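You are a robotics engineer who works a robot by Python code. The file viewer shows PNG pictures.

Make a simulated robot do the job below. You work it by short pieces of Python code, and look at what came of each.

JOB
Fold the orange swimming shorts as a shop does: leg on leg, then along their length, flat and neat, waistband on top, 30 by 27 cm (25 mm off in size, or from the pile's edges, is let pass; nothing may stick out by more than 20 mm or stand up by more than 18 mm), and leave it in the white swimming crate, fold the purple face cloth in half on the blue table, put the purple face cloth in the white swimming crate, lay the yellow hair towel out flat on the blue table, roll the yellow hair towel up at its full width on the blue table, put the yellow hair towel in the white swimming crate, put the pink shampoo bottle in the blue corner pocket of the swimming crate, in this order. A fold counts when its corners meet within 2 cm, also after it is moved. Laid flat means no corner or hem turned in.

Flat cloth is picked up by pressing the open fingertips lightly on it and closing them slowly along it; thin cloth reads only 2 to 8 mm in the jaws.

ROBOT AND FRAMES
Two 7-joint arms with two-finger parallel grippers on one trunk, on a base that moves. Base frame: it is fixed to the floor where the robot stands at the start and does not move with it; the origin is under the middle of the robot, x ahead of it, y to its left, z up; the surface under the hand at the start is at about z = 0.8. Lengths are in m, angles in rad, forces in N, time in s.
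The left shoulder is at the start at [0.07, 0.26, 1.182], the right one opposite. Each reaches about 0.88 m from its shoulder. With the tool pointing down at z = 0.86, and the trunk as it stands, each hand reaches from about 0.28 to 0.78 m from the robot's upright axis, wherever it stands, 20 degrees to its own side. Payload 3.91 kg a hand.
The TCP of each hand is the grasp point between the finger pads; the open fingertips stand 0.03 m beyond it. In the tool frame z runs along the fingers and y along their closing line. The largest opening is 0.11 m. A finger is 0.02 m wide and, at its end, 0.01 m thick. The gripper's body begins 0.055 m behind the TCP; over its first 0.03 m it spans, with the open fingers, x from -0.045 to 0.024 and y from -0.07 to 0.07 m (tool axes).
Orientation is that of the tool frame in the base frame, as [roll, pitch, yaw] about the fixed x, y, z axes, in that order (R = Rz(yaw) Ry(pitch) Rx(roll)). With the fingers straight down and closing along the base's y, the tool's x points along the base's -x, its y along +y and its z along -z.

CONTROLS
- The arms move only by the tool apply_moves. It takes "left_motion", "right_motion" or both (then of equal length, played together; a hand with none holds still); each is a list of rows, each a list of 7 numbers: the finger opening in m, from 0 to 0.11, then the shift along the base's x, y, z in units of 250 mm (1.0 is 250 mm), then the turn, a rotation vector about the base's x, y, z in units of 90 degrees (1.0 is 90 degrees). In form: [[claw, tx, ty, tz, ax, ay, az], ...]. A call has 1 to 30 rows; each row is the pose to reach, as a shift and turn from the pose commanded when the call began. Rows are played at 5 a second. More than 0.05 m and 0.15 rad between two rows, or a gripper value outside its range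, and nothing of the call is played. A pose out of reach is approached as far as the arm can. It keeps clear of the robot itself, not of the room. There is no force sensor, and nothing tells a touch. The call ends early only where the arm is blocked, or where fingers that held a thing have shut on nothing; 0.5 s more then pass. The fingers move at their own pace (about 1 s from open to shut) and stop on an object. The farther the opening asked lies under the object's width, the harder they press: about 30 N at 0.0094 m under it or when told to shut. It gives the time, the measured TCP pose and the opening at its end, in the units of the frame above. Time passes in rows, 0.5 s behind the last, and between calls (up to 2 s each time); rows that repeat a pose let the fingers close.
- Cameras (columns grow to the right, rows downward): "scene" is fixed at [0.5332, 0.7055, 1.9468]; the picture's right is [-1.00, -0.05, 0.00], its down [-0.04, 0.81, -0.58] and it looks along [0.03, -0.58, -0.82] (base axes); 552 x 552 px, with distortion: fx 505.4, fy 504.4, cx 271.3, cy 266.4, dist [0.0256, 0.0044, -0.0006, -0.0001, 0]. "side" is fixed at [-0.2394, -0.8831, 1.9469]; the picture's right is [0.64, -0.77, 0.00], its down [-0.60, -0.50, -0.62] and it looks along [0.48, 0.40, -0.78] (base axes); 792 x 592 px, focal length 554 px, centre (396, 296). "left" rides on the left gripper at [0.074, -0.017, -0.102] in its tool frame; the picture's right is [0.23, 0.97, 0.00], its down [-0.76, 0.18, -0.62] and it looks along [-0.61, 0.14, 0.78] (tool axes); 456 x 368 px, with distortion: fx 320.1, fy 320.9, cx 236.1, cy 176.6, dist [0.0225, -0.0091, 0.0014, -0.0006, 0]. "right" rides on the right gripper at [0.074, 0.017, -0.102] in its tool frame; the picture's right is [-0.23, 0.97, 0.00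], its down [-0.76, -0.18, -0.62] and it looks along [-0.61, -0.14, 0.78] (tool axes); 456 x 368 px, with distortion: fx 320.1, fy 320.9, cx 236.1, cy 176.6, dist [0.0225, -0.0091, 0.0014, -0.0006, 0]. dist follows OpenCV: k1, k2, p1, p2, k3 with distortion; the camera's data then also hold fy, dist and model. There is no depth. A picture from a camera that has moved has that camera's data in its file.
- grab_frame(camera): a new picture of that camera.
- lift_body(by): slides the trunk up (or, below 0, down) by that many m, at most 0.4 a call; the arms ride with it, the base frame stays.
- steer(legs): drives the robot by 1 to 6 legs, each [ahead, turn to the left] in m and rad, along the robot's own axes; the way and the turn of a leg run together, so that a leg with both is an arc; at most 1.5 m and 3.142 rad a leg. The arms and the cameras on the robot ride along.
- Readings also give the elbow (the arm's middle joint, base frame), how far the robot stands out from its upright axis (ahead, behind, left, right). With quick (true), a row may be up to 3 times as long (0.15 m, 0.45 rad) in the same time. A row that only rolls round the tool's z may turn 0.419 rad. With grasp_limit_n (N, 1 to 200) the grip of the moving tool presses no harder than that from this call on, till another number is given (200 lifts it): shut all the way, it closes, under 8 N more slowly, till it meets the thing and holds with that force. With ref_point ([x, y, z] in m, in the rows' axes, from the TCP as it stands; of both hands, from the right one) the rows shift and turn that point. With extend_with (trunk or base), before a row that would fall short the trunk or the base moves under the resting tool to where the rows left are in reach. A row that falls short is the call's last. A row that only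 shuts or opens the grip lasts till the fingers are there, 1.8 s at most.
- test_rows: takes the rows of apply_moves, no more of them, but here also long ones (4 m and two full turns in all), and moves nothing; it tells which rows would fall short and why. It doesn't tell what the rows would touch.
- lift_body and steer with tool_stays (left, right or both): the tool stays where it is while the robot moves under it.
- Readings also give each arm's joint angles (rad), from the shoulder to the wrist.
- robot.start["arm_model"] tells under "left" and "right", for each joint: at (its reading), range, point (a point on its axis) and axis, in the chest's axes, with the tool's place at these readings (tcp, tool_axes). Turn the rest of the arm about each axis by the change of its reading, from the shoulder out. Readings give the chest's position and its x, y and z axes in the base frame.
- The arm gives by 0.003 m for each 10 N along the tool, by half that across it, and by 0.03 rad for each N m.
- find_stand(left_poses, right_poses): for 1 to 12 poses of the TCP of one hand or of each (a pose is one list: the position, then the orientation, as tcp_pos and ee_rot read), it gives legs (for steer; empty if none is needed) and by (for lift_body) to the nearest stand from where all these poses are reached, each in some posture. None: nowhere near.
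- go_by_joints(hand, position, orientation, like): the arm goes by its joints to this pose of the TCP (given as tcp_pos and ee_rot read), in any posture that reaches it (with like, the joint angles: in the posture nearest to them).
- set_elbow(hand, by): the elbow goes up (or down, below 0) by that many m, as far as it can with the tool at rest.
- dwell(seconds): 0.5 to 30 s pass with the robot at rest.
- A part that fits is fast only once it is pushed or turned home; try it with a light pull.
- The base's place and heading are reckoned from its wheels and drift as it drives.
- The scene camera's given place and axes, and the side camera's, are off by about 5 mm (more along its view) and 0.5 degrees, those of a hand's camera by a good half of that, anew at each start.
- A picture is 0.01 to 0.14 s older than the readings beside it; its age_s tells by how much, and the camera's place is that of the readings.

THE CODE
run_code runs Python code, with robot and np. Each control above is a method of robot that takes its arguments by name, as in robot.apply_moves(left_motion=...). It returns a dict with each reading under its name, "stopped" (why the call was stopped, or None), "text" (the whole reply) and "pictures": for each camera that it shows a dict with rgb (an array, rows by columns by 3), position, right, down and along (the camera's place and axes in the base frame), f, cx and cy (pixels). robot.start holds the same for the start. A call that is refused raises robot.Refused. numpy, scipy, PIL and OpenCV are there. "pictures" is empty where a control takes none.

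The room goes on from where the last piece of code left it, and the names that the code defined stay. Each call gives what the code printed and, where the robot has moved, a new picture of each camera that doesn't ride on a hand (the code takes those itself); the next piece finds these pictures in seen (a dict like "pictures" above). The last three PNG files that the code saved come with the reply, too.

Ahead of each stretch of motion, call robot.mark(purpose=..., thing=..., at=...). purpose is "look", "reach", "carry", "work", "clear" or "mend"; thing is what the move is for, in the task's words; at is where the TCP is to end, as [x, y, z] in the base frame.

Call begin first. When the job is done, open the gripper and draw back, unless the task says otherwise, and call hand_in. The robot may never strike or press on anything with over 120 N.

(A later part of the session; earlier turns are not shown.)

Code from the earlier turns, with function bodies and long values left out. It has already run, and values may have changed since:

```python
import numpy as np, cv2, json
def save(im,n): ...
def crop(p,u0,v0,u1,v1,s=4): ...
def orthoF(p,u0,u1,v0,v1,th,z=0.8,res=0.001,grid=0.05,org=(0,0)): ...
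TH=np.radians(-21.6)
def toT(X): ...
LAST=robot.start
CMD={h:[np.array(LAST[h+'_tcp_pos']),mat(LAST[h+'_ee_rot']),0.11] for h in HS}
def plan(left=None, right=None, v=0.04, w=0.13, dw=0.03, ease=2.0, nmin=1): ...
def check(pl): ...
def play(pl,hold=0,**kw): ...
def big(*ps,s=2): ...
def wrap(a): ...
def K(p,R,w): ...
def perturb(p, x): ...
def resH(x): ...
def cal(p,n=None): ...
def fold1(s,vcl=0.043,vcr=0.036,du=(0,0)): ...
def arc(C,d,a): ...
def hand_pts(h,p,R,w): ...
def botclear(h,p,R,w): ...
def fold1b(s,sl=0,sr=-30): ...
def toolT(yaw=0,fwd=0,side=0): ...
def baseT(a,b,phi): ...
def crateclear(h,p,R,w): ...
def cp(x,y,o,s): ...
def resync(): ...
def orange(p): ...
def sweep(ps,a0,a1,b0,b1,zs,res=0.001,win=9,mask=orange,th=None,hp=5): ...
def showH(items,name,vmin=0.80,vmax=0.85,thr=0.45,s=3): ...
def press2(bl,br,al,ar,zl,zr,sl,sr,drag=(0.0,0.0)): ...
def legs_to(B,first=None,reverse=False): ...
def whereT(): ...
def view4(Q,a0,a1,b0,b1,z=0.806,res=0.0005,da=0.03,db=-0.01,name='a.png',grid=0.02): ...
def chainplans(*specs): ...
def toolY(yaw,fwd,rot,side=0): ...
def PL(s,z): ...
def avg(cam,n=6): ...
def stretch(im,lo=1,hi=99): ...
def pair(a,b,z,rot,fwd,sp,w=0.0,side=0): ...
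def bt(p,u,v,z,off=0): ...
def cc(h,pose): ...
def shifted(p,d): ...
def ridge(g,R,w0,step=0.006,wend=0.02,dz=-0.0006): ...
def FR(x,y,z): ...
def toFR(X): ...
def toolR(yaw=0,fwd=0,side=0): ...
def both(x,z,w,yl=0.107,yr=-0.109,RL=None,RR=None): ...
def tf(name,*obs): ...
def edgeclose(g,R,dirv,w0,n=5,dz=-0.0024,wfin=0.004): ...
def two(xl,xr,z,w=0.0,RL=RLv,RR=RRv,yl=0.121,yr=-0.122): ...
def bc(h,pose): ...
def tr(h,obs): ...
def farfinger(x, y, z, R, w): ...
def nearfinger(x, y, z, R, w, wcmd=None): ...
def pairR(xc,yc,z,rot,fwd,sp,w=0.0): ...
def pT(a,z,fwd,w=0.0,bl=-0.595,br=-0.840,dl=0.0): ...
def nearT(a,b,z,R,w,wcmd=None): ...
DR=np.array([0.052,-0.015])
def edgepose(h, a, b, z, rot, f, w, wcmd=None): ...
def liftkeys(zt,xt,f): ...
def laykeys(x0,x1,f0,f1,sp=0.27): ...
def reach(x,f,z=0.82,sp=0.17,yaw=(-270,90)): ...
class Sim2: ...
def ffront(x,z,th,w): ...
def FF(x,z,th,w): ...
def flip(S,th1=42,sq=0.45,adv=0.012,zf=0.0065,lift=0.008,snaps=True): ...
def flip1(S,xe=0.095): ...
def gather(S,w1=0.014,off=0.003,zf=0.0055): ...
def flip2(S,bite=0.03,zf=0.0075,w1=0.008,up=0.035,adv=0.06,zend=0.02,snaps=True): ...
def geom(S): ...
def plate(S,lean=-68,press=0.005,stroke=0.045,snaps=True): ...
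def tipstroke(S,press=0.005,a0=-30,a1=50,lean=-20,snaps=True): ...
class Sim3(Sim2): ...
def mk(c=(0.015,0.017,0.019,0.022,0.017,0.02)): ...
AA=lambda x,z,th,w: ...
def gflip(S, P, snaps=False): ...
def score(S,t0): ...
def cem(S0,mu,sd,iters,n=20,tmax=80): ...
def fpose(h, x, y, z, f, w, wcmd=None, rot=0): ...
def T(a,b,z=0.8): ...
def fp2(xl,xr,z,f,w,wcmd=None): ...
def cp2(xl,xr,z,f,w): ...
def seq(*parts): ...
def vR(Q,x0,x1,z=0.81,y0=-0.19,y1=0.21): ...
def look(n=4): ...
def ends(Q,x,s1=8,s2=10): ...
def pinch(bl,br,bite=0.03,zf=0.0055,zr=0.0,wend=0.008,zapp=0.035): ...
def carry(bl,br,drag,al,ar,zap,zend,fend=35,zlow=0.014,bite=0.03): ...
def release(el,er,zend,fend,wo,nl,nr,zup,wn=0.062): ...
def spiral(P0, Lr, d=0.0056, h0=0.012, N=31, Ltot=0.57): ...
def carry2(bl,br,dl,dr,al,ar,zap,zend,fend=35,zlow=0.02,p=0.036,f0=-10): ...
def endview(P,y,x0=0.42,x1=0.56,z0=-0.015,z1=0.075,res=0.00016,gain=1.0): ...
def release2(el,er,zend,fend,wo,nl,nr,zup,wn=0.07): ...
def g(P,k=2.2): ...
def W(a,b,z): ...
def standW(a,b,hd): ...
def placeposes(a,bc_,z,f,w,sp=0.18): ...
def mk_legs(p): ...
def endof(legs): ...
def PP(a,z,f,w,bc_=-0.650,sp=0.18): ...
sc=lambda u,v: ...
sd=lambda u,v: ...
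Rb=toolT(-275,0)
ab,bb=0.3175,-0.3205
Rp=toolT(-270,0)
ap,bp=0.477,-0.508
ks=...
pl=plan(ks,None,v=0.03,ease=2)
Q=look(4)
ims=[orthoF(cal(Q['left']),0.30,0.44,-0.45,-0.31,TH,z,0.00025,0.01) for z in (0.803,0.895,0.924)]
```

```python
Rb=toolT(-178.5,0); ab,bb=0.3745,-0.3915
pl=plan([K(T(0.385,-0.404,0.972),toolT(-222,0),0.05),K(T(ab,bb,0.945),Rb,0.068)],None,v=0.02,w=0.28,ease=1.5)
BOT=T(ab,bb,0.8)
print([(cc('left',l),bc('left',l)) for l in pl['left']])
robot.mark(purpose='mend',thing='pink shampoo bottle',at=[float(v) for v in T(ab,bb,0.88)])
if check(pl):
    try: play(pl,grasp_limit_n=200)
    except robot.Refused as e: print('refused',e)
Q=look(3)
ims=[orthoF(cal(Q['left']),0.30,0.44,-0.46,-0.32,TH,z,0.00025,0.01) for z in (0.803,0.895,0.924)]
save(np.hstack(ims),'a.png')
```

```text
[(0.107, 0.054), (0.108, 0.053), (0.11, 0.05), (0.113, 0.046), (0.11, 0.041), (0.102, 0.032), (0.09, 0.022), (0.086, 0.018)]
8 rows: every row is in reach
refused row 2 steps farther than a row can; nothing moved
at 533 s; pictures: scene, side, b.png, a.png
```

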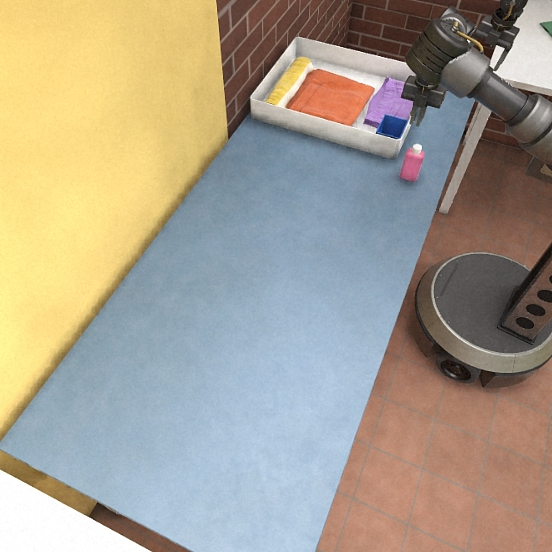

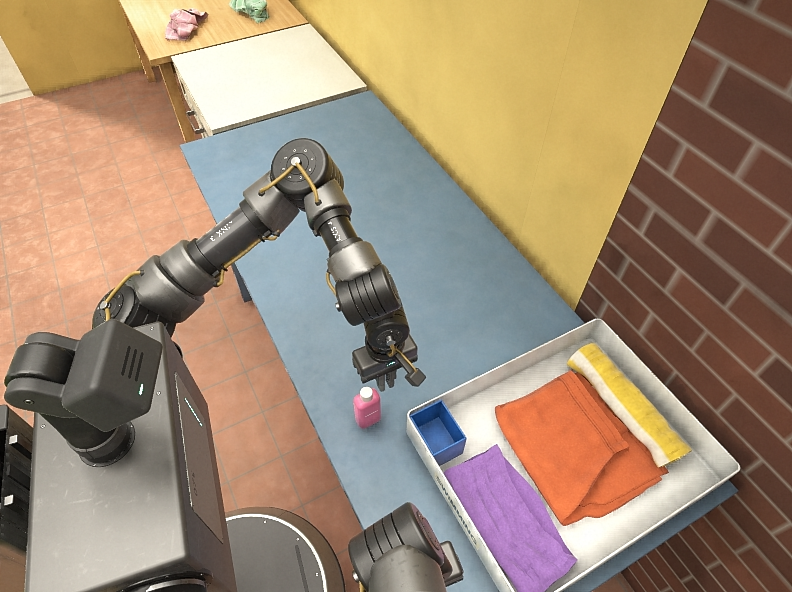

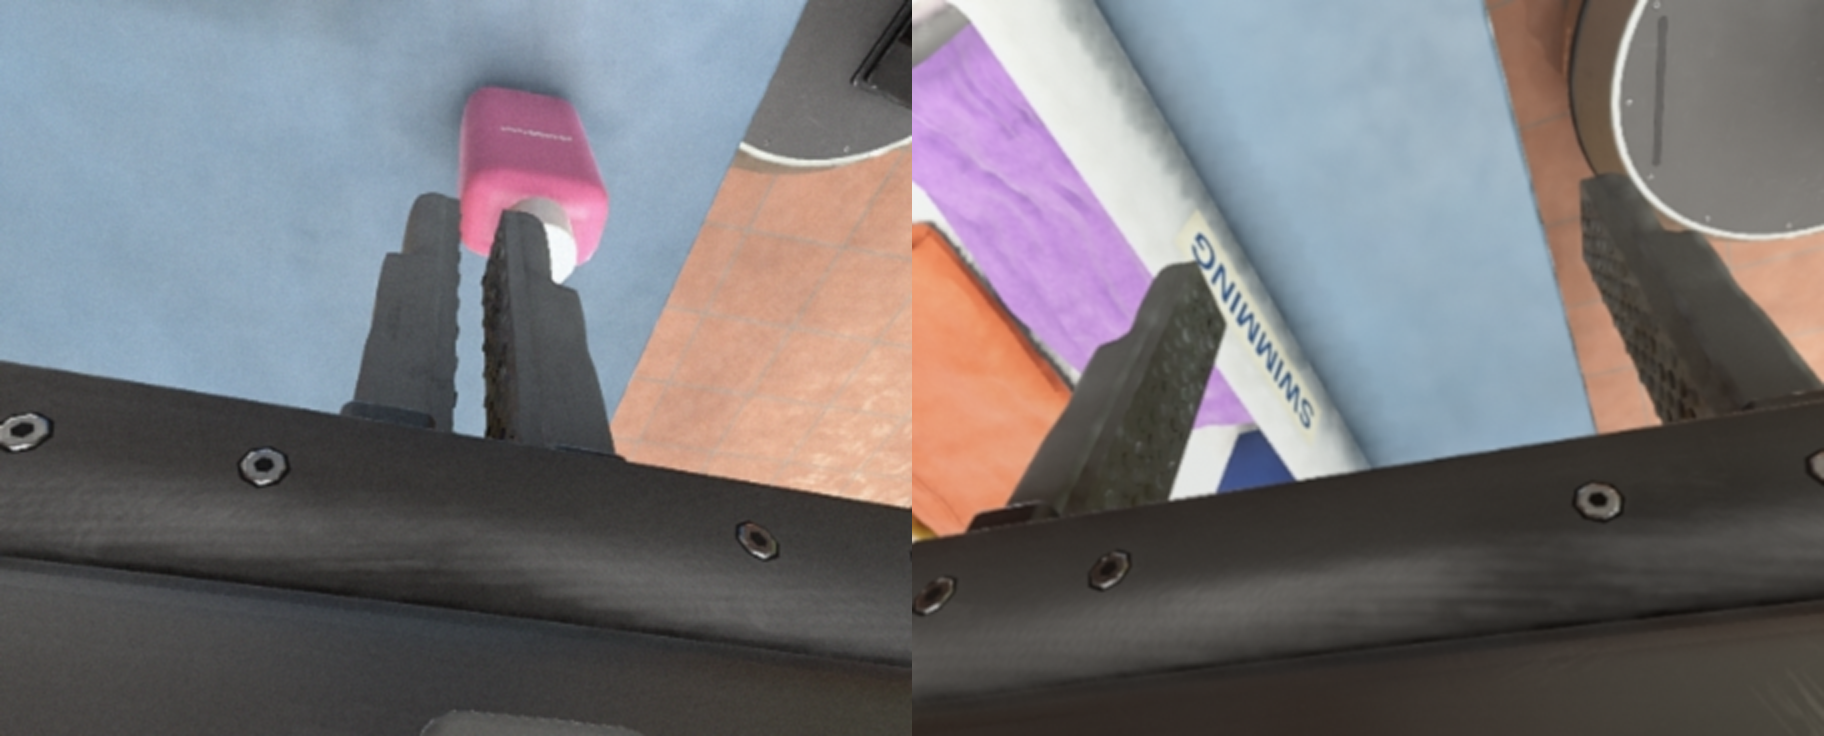

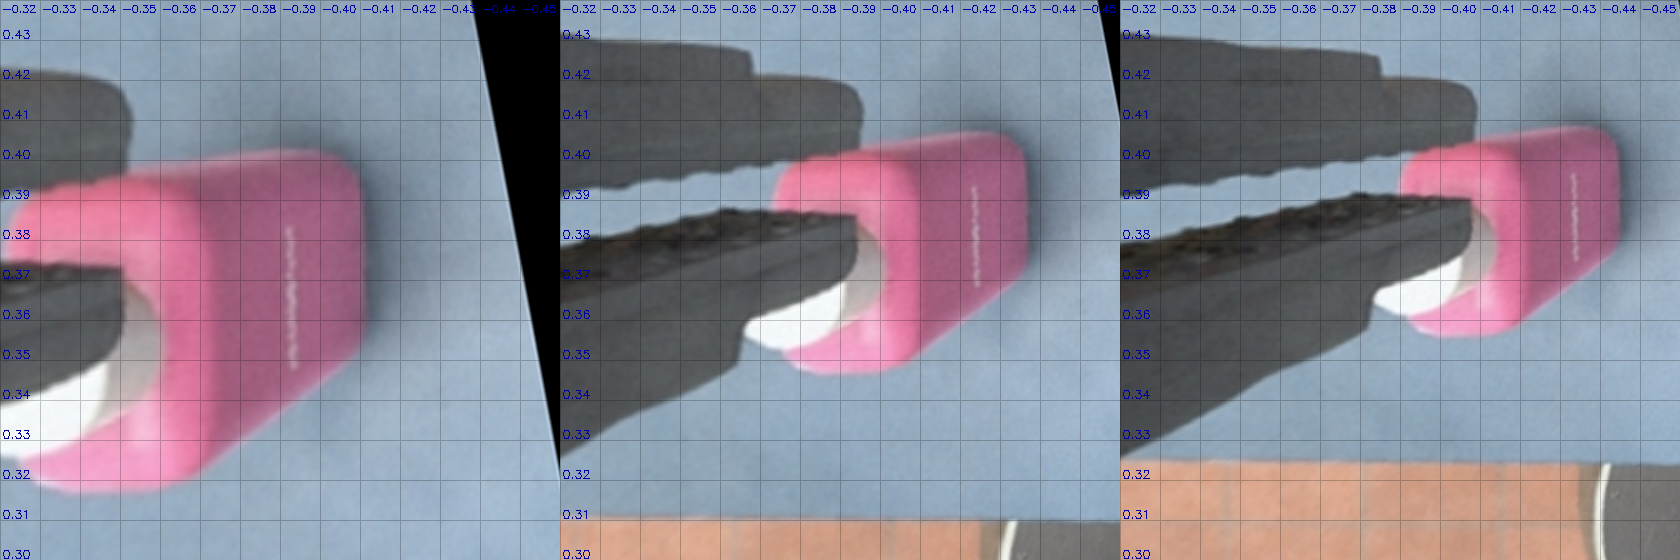

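```python
CMD['left'][2]=0.015
pl=plan([K(T(0.385,-0.404,0.972),toolT(-222,0),0.05),K(T(ab,bb,0.945),Rb,0.068)],None,v=0.02,w=0.143,ease=1.2)
if check(pl): play(pl,grasp_limit_n=200)
Q=look(3)
ims=[orthoF(cal(Q['left']),0.30,0.44,-0.46,-0.32,TH,z,0.00025,0.01) for z in (0.803,0.895,0.924)]
save(np.hstack(ims),'a.png')
```

```text
13 rows: every row is in reach
t 535.8 stopped None base [-0.2364, -0.4085, -0.53] chest z 1.1833
  left tcp [0.2042, -0.5012, 0.9751] err mm [0.1 0.7 0.1] rot err [-0.001  0.002  0.002] w 0.0665 q [1.946, 0.368, -1.874, 2.155, -1.241, 0.204, 0.379]
  right tcp [-0.021, -0.8243, 1.0301] err mm [-0.6  0.5  0.3] rot err [-0.004 -0.002  0.003] w 0.0877 q [2.231, 0.675, -2.009, 2.431, -1.203, 0.22, 1.698]
at 536 s; pictures: scene, side, b.png, a.png
```

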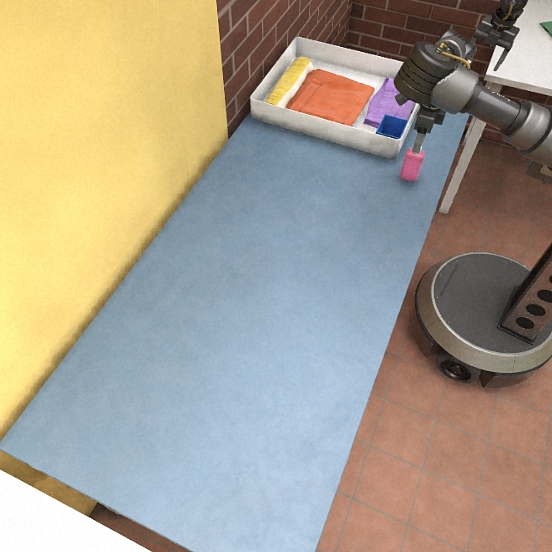

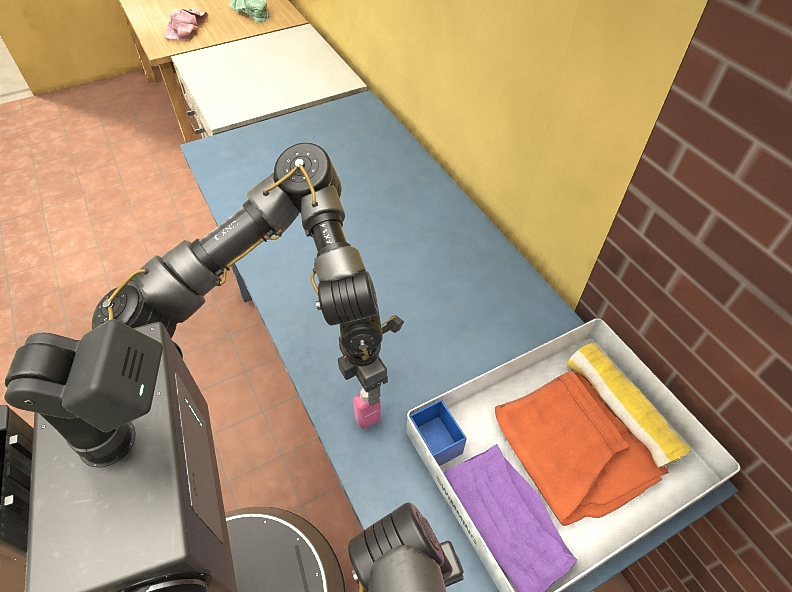

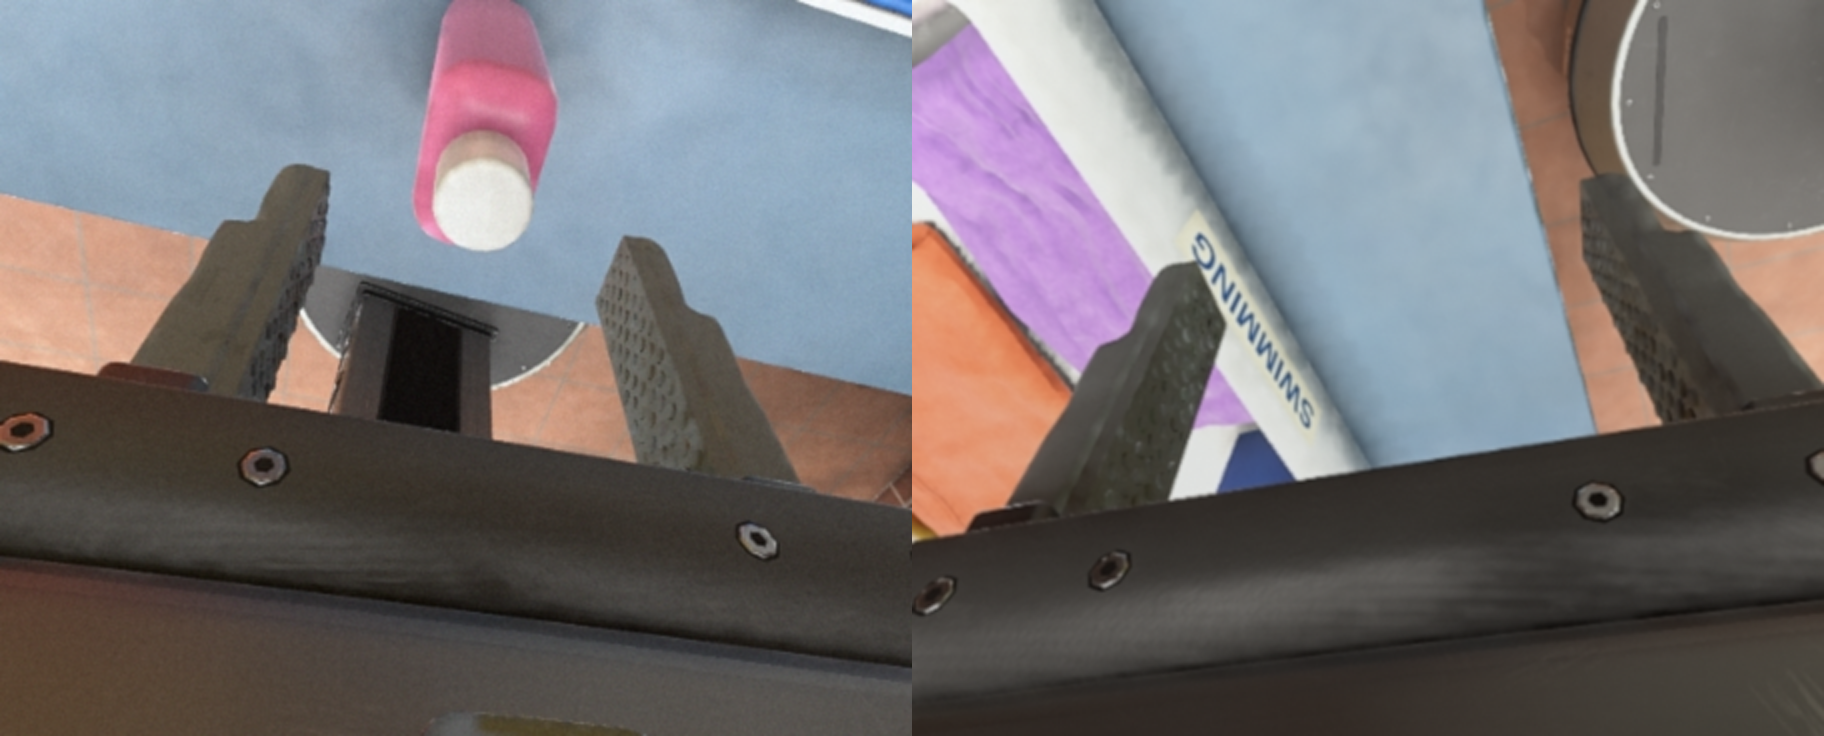

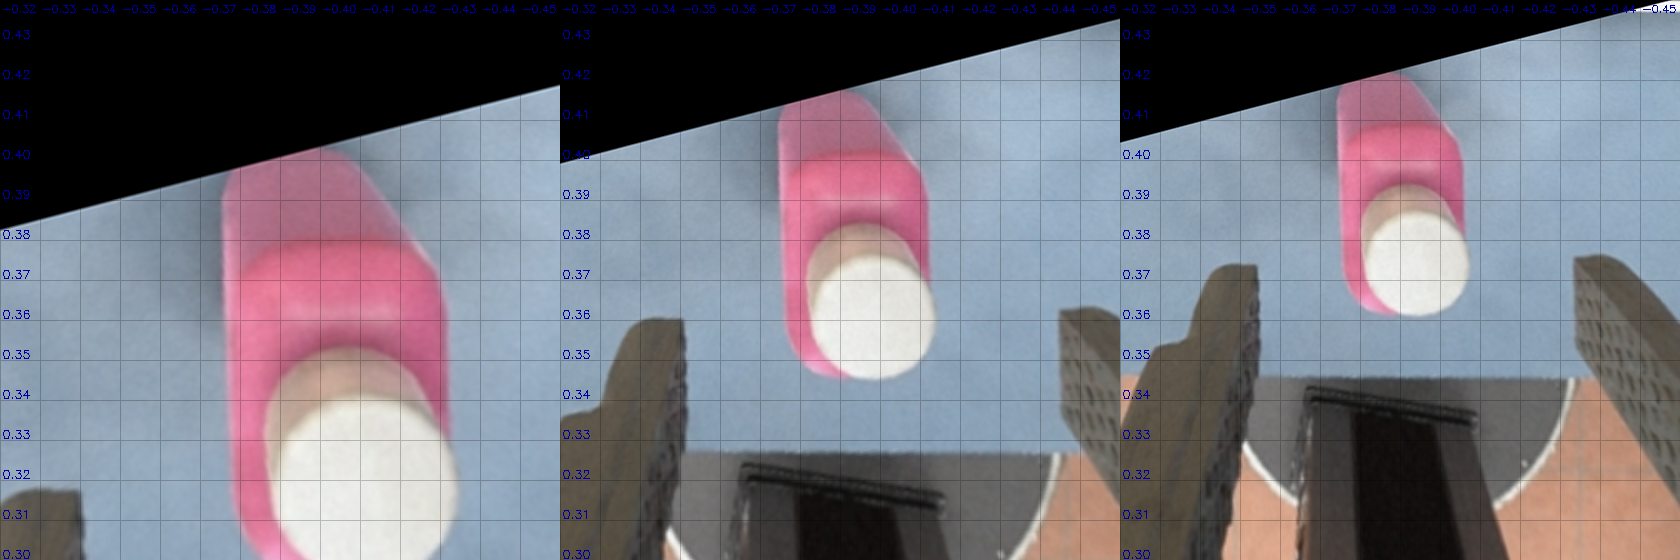

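```python
ab,bb=0.374,-0.3935; Rb=toolT(-178.3,0)
pl=plan([K(T(ab,bb,0.90),Rb,0.064),K(T(ab,bb,0.851),Rb,0.052)],None,v=0.02,ease=1.5)
robot.mark(purpose='mend',thing='pink shampoo bottle',at=[float(v) for v in pl['left'][-1][0]])
if check(pl) and play(pl):
    play({'left':[K(T(ab,bb,0.851),Rb,0.0)]},grasp_limit_n=25)
    G0=avg('left',2)
    robot.mark(purpose='carry',thing='pink shampoo bottle',at=[float(v) for v in T(0.477,-0.508,0.889)])
    play(plan([K(T(ab,bb,0.876),Rb,0.0)],None,v=0.012,ease=1.2))
    G1=avg('left',2); save(big(G0,G1),'b.png')
```

```text
7 rows: every row is in reach
t 537.6 stopped None base [-0.2364, -0.4085, -0.53] chest z 1.1844
  left tcp [0.203, -0.5035, 0.8807] err mm [ 0.1  0.  -0.3] rot err [ 0.003  0.004 -0.004] w 0.0514 q [1.747, 0.326, -1.981, 2.084, -1.182, -0.017, 0.328]
  right tcp [-0.021, -0.8242, 1.0301] err mm [-0.6  0.6  0.3] rot err [-0.004 -0.002  0.003] w 0.0877 q [2.229, 0.674, -2.009, 2.433, -1.203, 0.216, 1.7]
t 538.9 stopped None base [-0.2364, -0.4085, -0.53] chest z 1.1844
  left tcp [0.2027, -0.5031, 0.8815] err mm [-0.2  0.4  0.5] rot err [ 0.001 -0.001 -0.004] w 0.0349 q [1.749, 0.326, -1.979, 2.087, -1.185, -0.021, 0.333]
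  right tcp [-0.021, -0.8241, 1.0302] err mm [-0.6  0.7  0.4] rot err [-0.004 -0.002  0.003] w 0.0877 q [2.229, 0.674, -2.009, 2.431, -1.203, 0.216, 1.7]
t 540.1 stopped None base [-0.2364, -0.4085, -0.53] chest z 1.1844
  left tcp [0.2027, -0.5037, 0.9064] err mm [-0.2 -0.2  0.4] rot err [ 0.002 -0.005 -0.004] w 0.0349 q [1.799, 0.332, -1.948, 2.114, -1.208, 0.031, 0.358]
  right tcp [-0.0208, -0.8242, 1.0301] err mm [-0.4  0.6  0.3] rot err [-0.004 -0.002  0.003] w 0.0877 q [2.229, 0.674, -2.009, 2.431, -1.203, 0.216, 1.7]
at 540 s; pictures: scene, side, b.png
```

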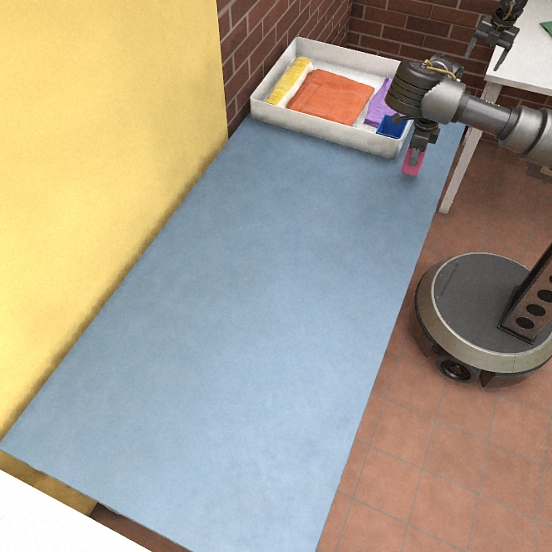

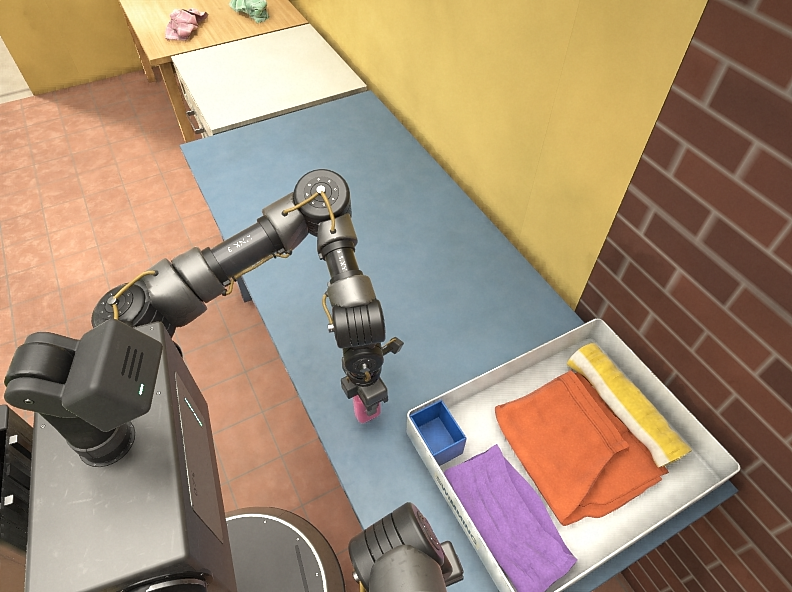

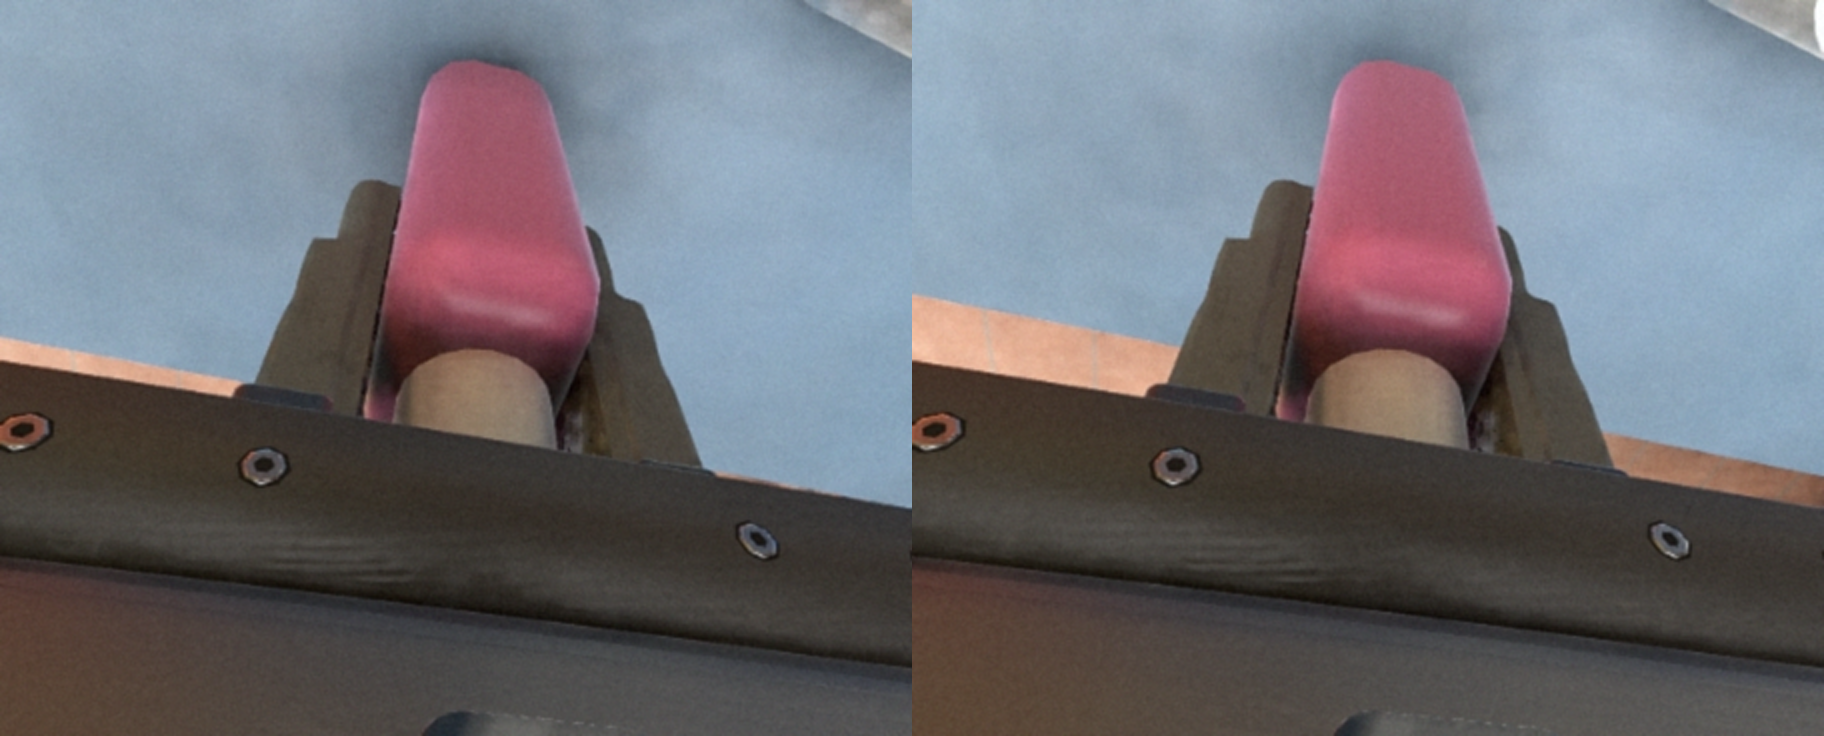

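```python
Rp=toolT(-180,0); ap,bp=0.477,-0.508
ks=[K(T(ab+0.005,bb-0.005,0.925),Rb,0),K(T(0.405,-0.428,0.953),toolT(-179,0),0),K(T(0.458,-0.487,0.954),Rp,0),K(T(ap,bp,0.942),Rp,0)]
pl=plan(ks,None,v=0.022,ease=2)
print([(round(float(toT(p[0])[0]-DR[0]),3),round(float(toT(p[0])[1]),3),round(float(p[0][2]-0.03-0.0505),3)) for p in pl['left']])
if check(pl): play(pl)
Q=look(3)
ims=[orthoF(cal(Q['left']),0.41,0.55,-0.58,-0.43,TH,z,0.00025,0.01) for z in (0.809,0.876,0.893)]
save(np.hstack(ims),'a.png')
save(np.hstack([crop(Q['side'],390,350,490,470,7),crop(Q['scene'],355,60,435,165,8)]),'c.png')
```

```text
[(0.315, -0.394, 0.831), (0.316, -0.394, 0.846), (0.318, -0.397, 0.867), (0.325, -0.404, 0.886), (0.336, -0.417, 0.898), (0.349, -0.432, 0.903), (0.363, -0.448, 0.903), (0.378, -0.463, 0.903), (0.392, -0.479, 0.903), (0.406, -0.494, 0.901), (0.415, -0.505, 0.894), (0.418, -0.508, 0.891)]
12 rows: every row is in reach
t 543.0 stopped None base [-0.2364, -0.4085, -0.53] chest z 1.1848
  left tcp [0.2565, -0.6475, 0.9722] err mm [0.  0.4 0.2] rot err [-0.001  0.002  0.002] w 0.0349 q [1.929, 0.028, -2.012, 1.478, -1.173, 0.394, 0.035]
  right tcp [-0.0208, -0.8242, 1.0301] err mm [-0.4  0.6  0.3] rot err [-0.004 -0.002  0.003] w 0.0877 q [2.227, 0.674, -2.009, 2.433, -1.203, 0.215, 1.7]
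at 543 s; pictures: scene, side, b.png, a.png, c.png
```

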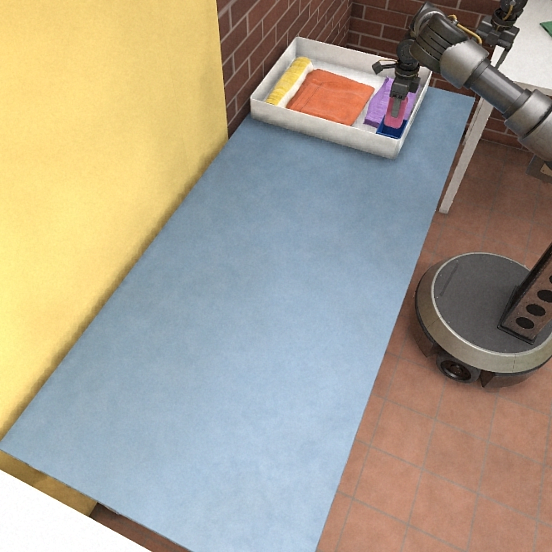

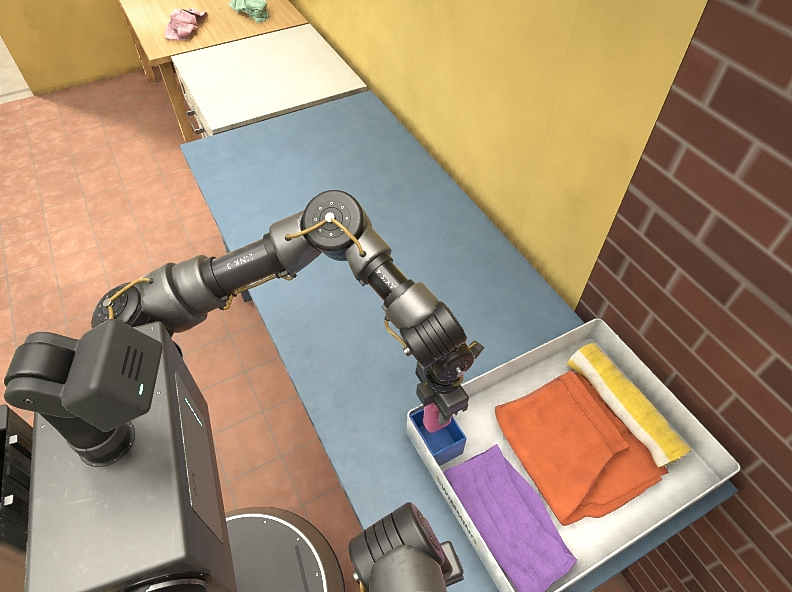

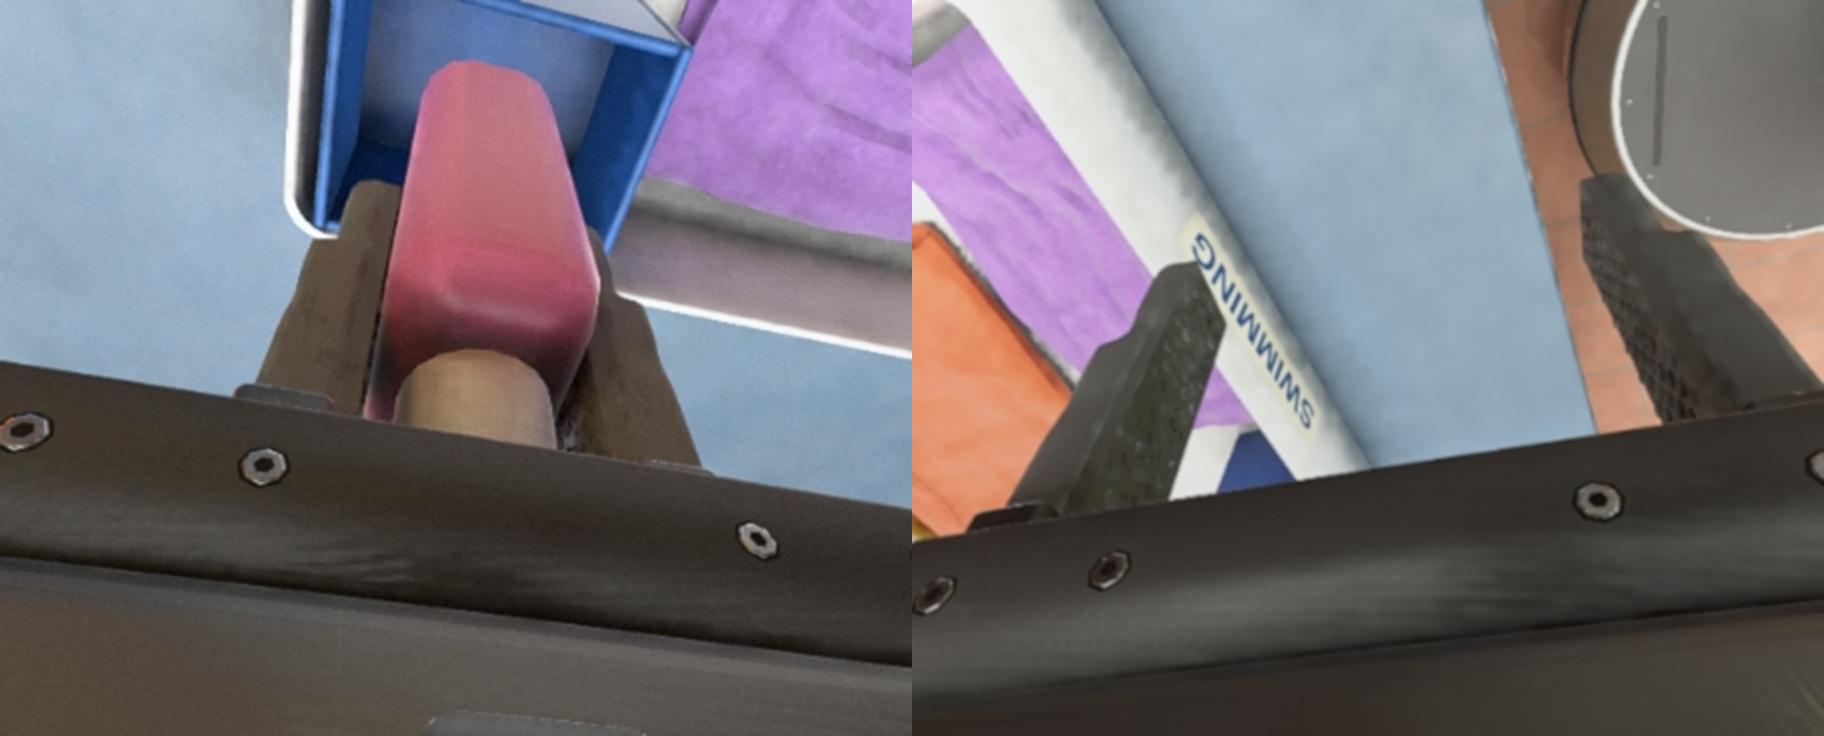

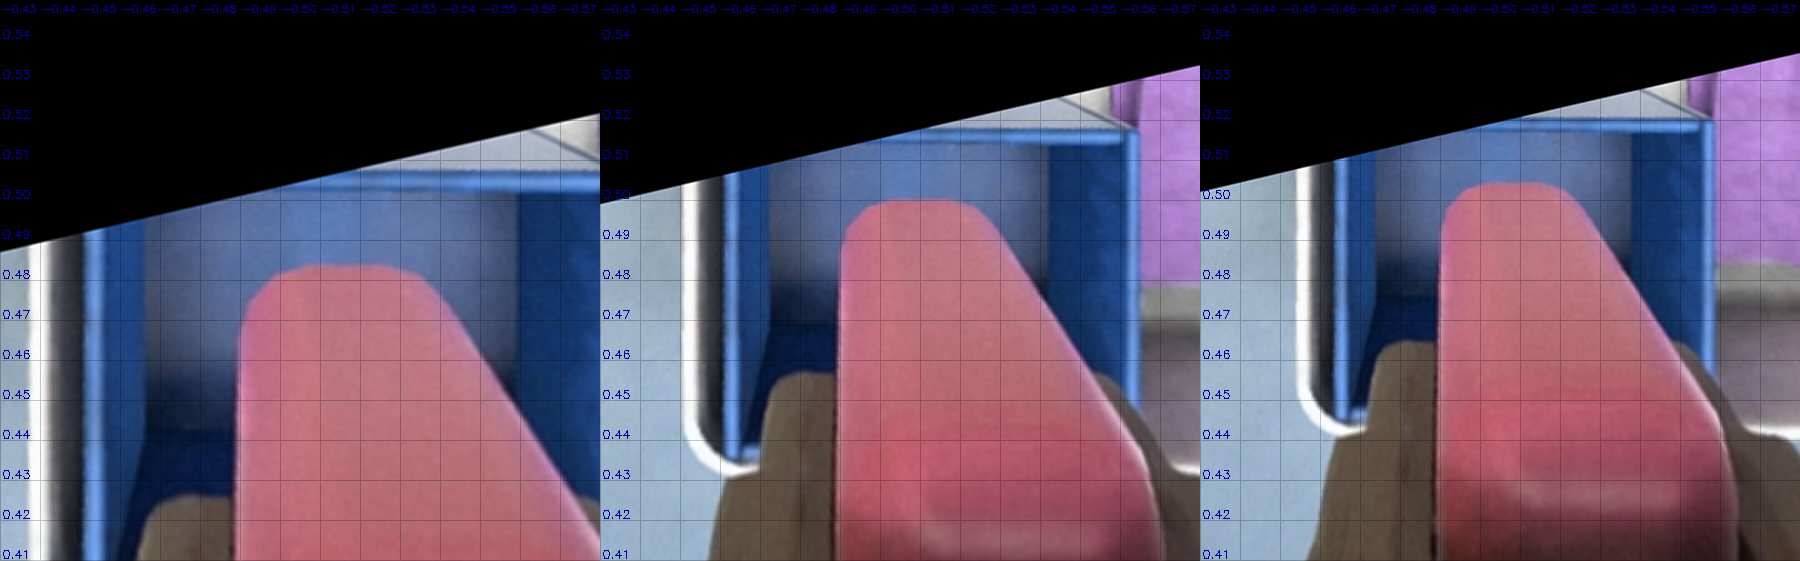

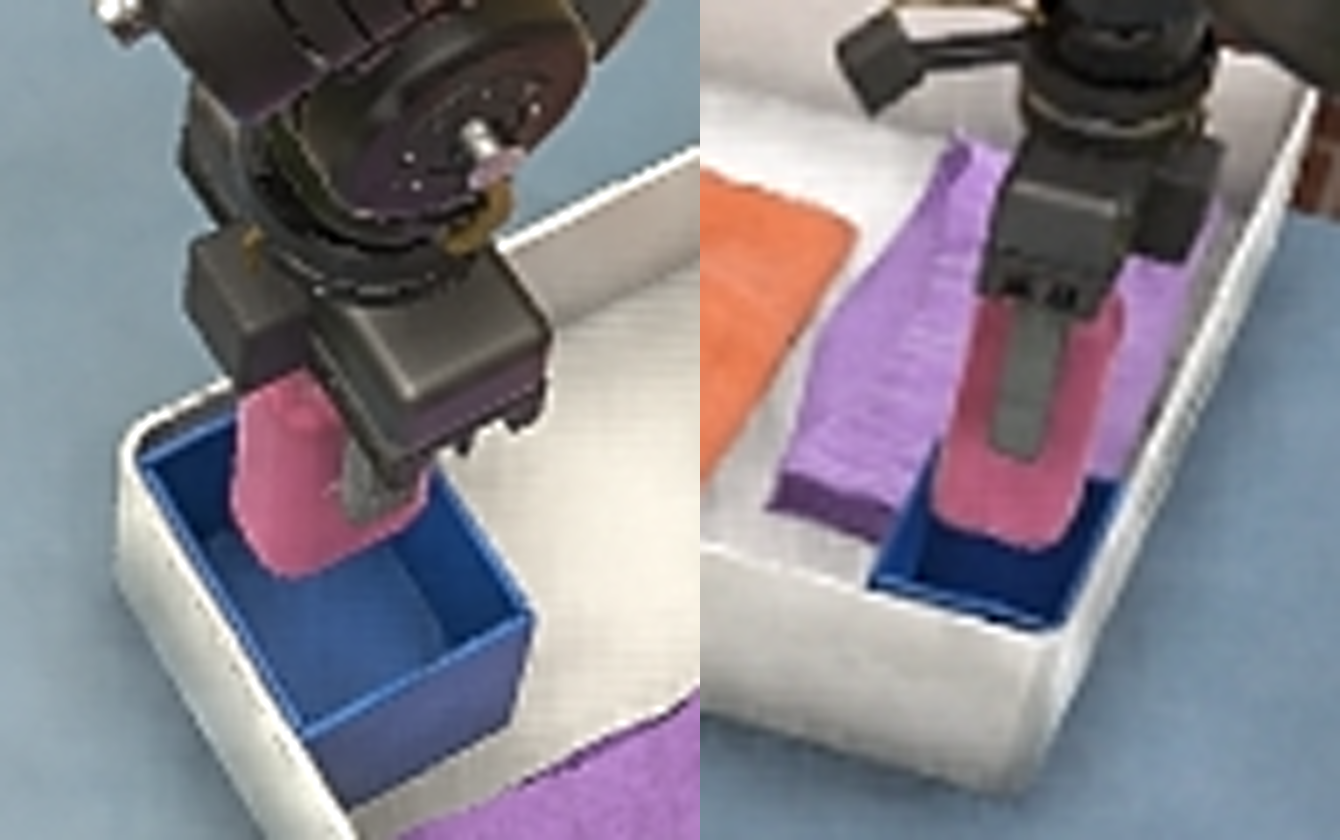

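```python
ap,bp=0.478,-0.5125
pl=plan([K(T(ap,bp,0.925),Rp,0),K(T(ap,bp,0.857),Rp,0)],None,v=0.016,ease=2)
if check(pl): play(pl)
Q=look(3)
save(np.hstack([crop(Q['side'],390,350,490,470,7),crop(Q['scene'],355,60,435,165,8)]),'c.png')
```

```text
8 rows: every row is in reach
t 545.0 stopped None base [-0.2364, -0.4085, -0.53] chest z 1.1851
  left tcp [0.2557, -0.6527, 0.8913] err mm [-0.1 -0.2  4.3] rot err [-0.001  0.002  0.002] w 0.0349 q [1.773, -0.003, -2.068, 1.414, -1.107, 0.278, 0.017]
  right tcp [-0.0217, -0.8239, 1.0304] err mm [-1.3  0.9  0.6] rot err [-0.004 -0.003  0.003] w 0.0877 q [2.227, 0.674, -2.009, 2.433, -1.203, 0.213, 1.7]
at 545 s; pictures: scene, side, b.png, c.png
```

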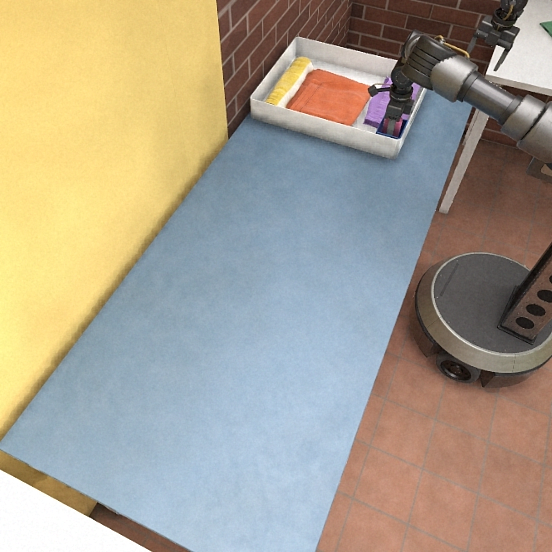

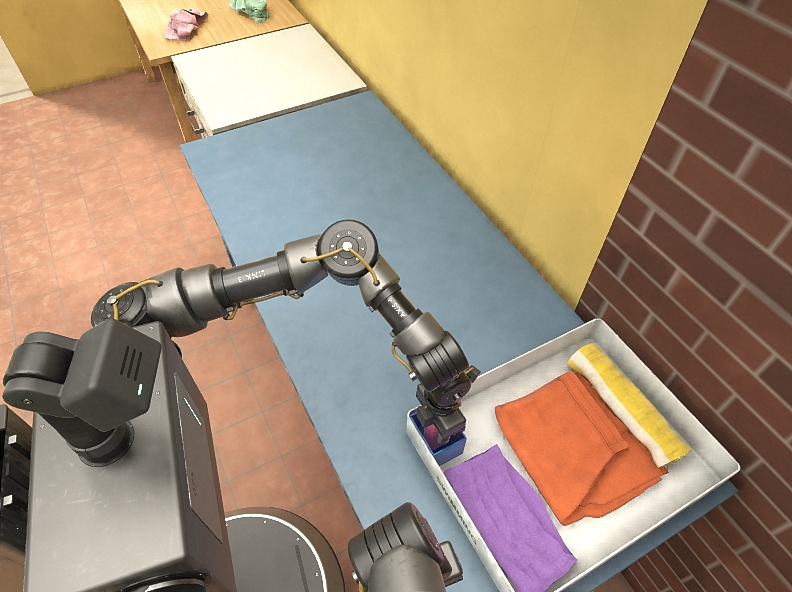

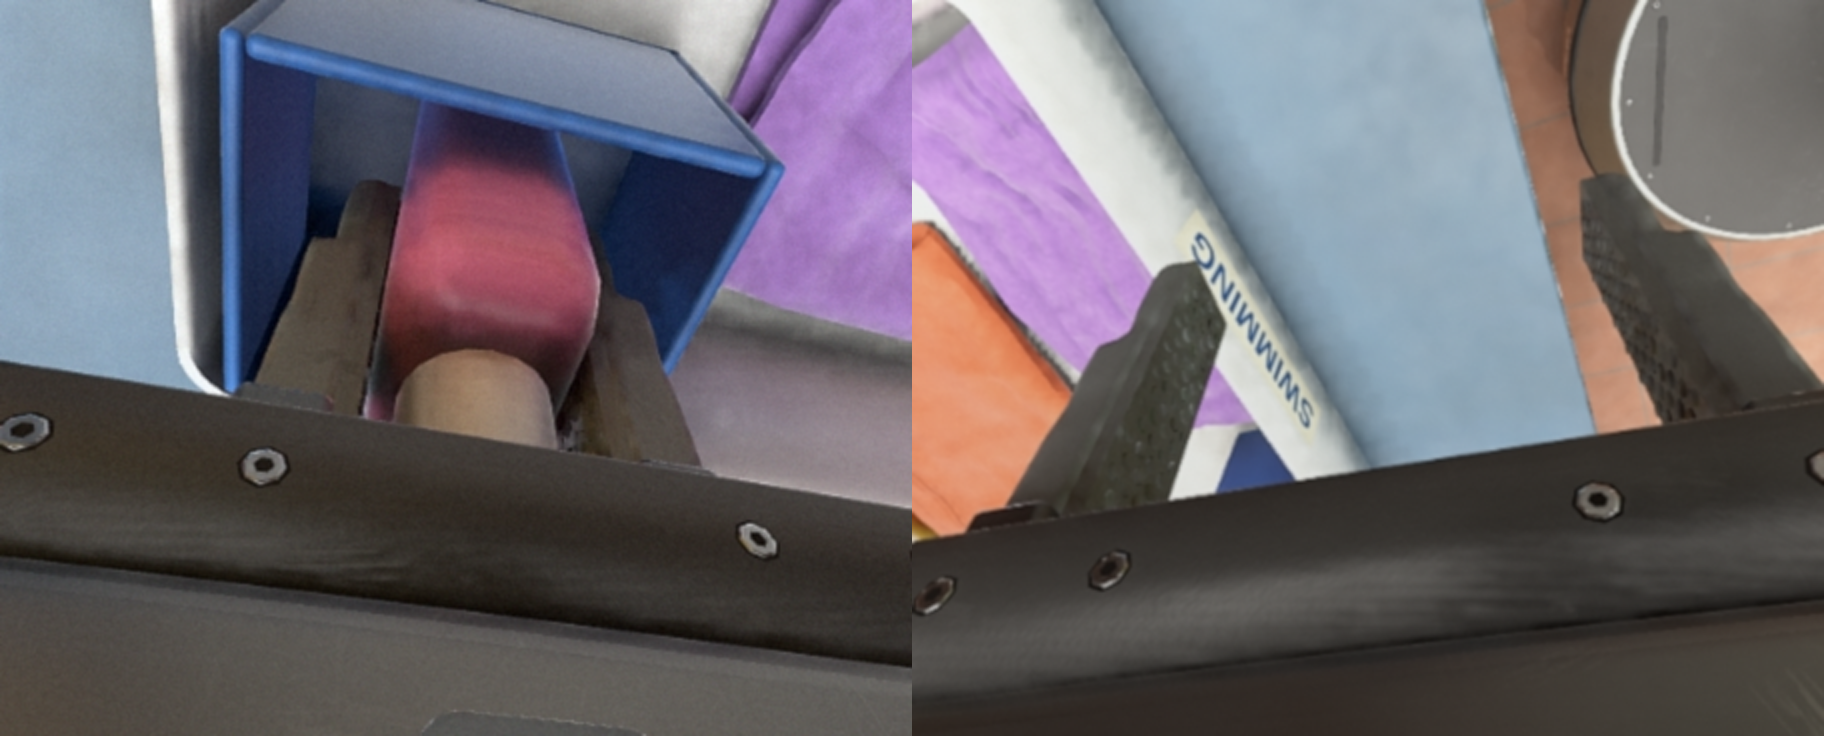

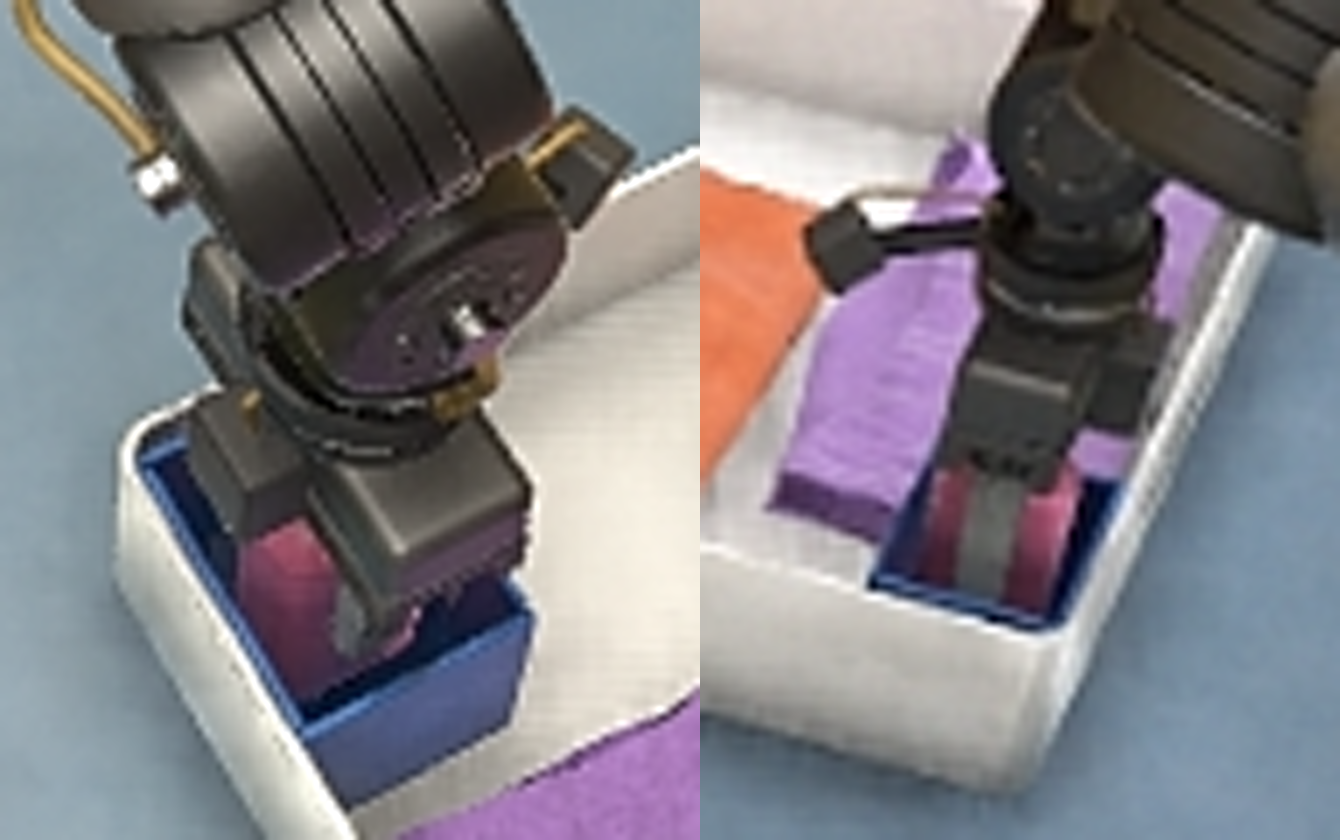

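```python
rest=K(FR(0.42,0.17,1.01),toolT(-186,0),0.08)
robot.mark(purpose='clear',thing='pink shampoo bottle',at=[float(v) for v in rest[0]])
ok=play({'left':[K(T(ap,bp,0.861),Rp,0.044),K(T(ap,bp,0.861),Rp,0.050)]})
if ok and LAST['left_width']>0.044:
    pl=plan([K(T(ap,bp,0.895),Rp,0.052),K(T(ap-0.002,bp+0.001,0.955),Rp,0.07),K(T(0.44,-0.47,0.998),toolT(-182,0),0.08),rest],None,v=0.03,ease=2)
    if check(pl): play(pl)
Q=look(4); Ps=avg('side',8); Pc=avg('scene',8)
save(np.hstack([crop(Ps,395,305,755,592,3),crop(Pc,240,25,445,175,4)[:, :].repeat(1,0).tolist() and np.pad(crop(Pc,240,25,445,175,4),((0,861-600),(0,0),(0,0)))]),'c.png')
a=orthoF(Pc,0.34,0.98,-0.92,-0.38,TH,0.812,0.0006,0.02); b=orthoF(Ps,0.34,0.98,-0.92,-0.38,TH,0.812,0.0006,0.02)
save(np.hstack([a,b]),'a.png')
```

```text
t 545.6 stopped None base [-0.2364, -0.4085, -0.53] chest z 1.1847
  left tcp [0.256, -0.652, 0.8907] err mm [ 0.2  0.5 -0.3] rot err [0.002 0.004 0.002] w 0.0499 q [1.775, -0.002, -2.066, 1.417, -1.107, 0.278, 0.019]
  right tcp [-0.0209, -0.8242, 1.0301] err mm [-0.5  0.6  0.3] rot err [-0.004 -0.002  0.003] w 0.0877 q [2.227, 0.674, -2.009, 2.433, -1.203, 0.215, 1.7]
12 rows: every row is in reach
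t 548.4 stopped None base [-0.2364, -0.4085, -0.53] chest z 1.1833
  left tcp [0.2122, -0.4734, 1.04] err mm [0.3 0.7 0. ] rot err [-0.001 -0.002  0.006] w 0.0801 q [2.129, 0.452, -1.873, 2.208, -1.234, 0.37, 0.229]
  right tcp [-0.0208, -0.8241, 1.0301] err mm [-0.4  0.7  0.3] rot err [-0.004 -0.002  0.003] w 0.0877 q [2.231, 0.675, -2.009, 2.431, -1.203, 0.22, 1.698]
at 548 s; pictures: scene, side, b.png, c.png, a.png
```

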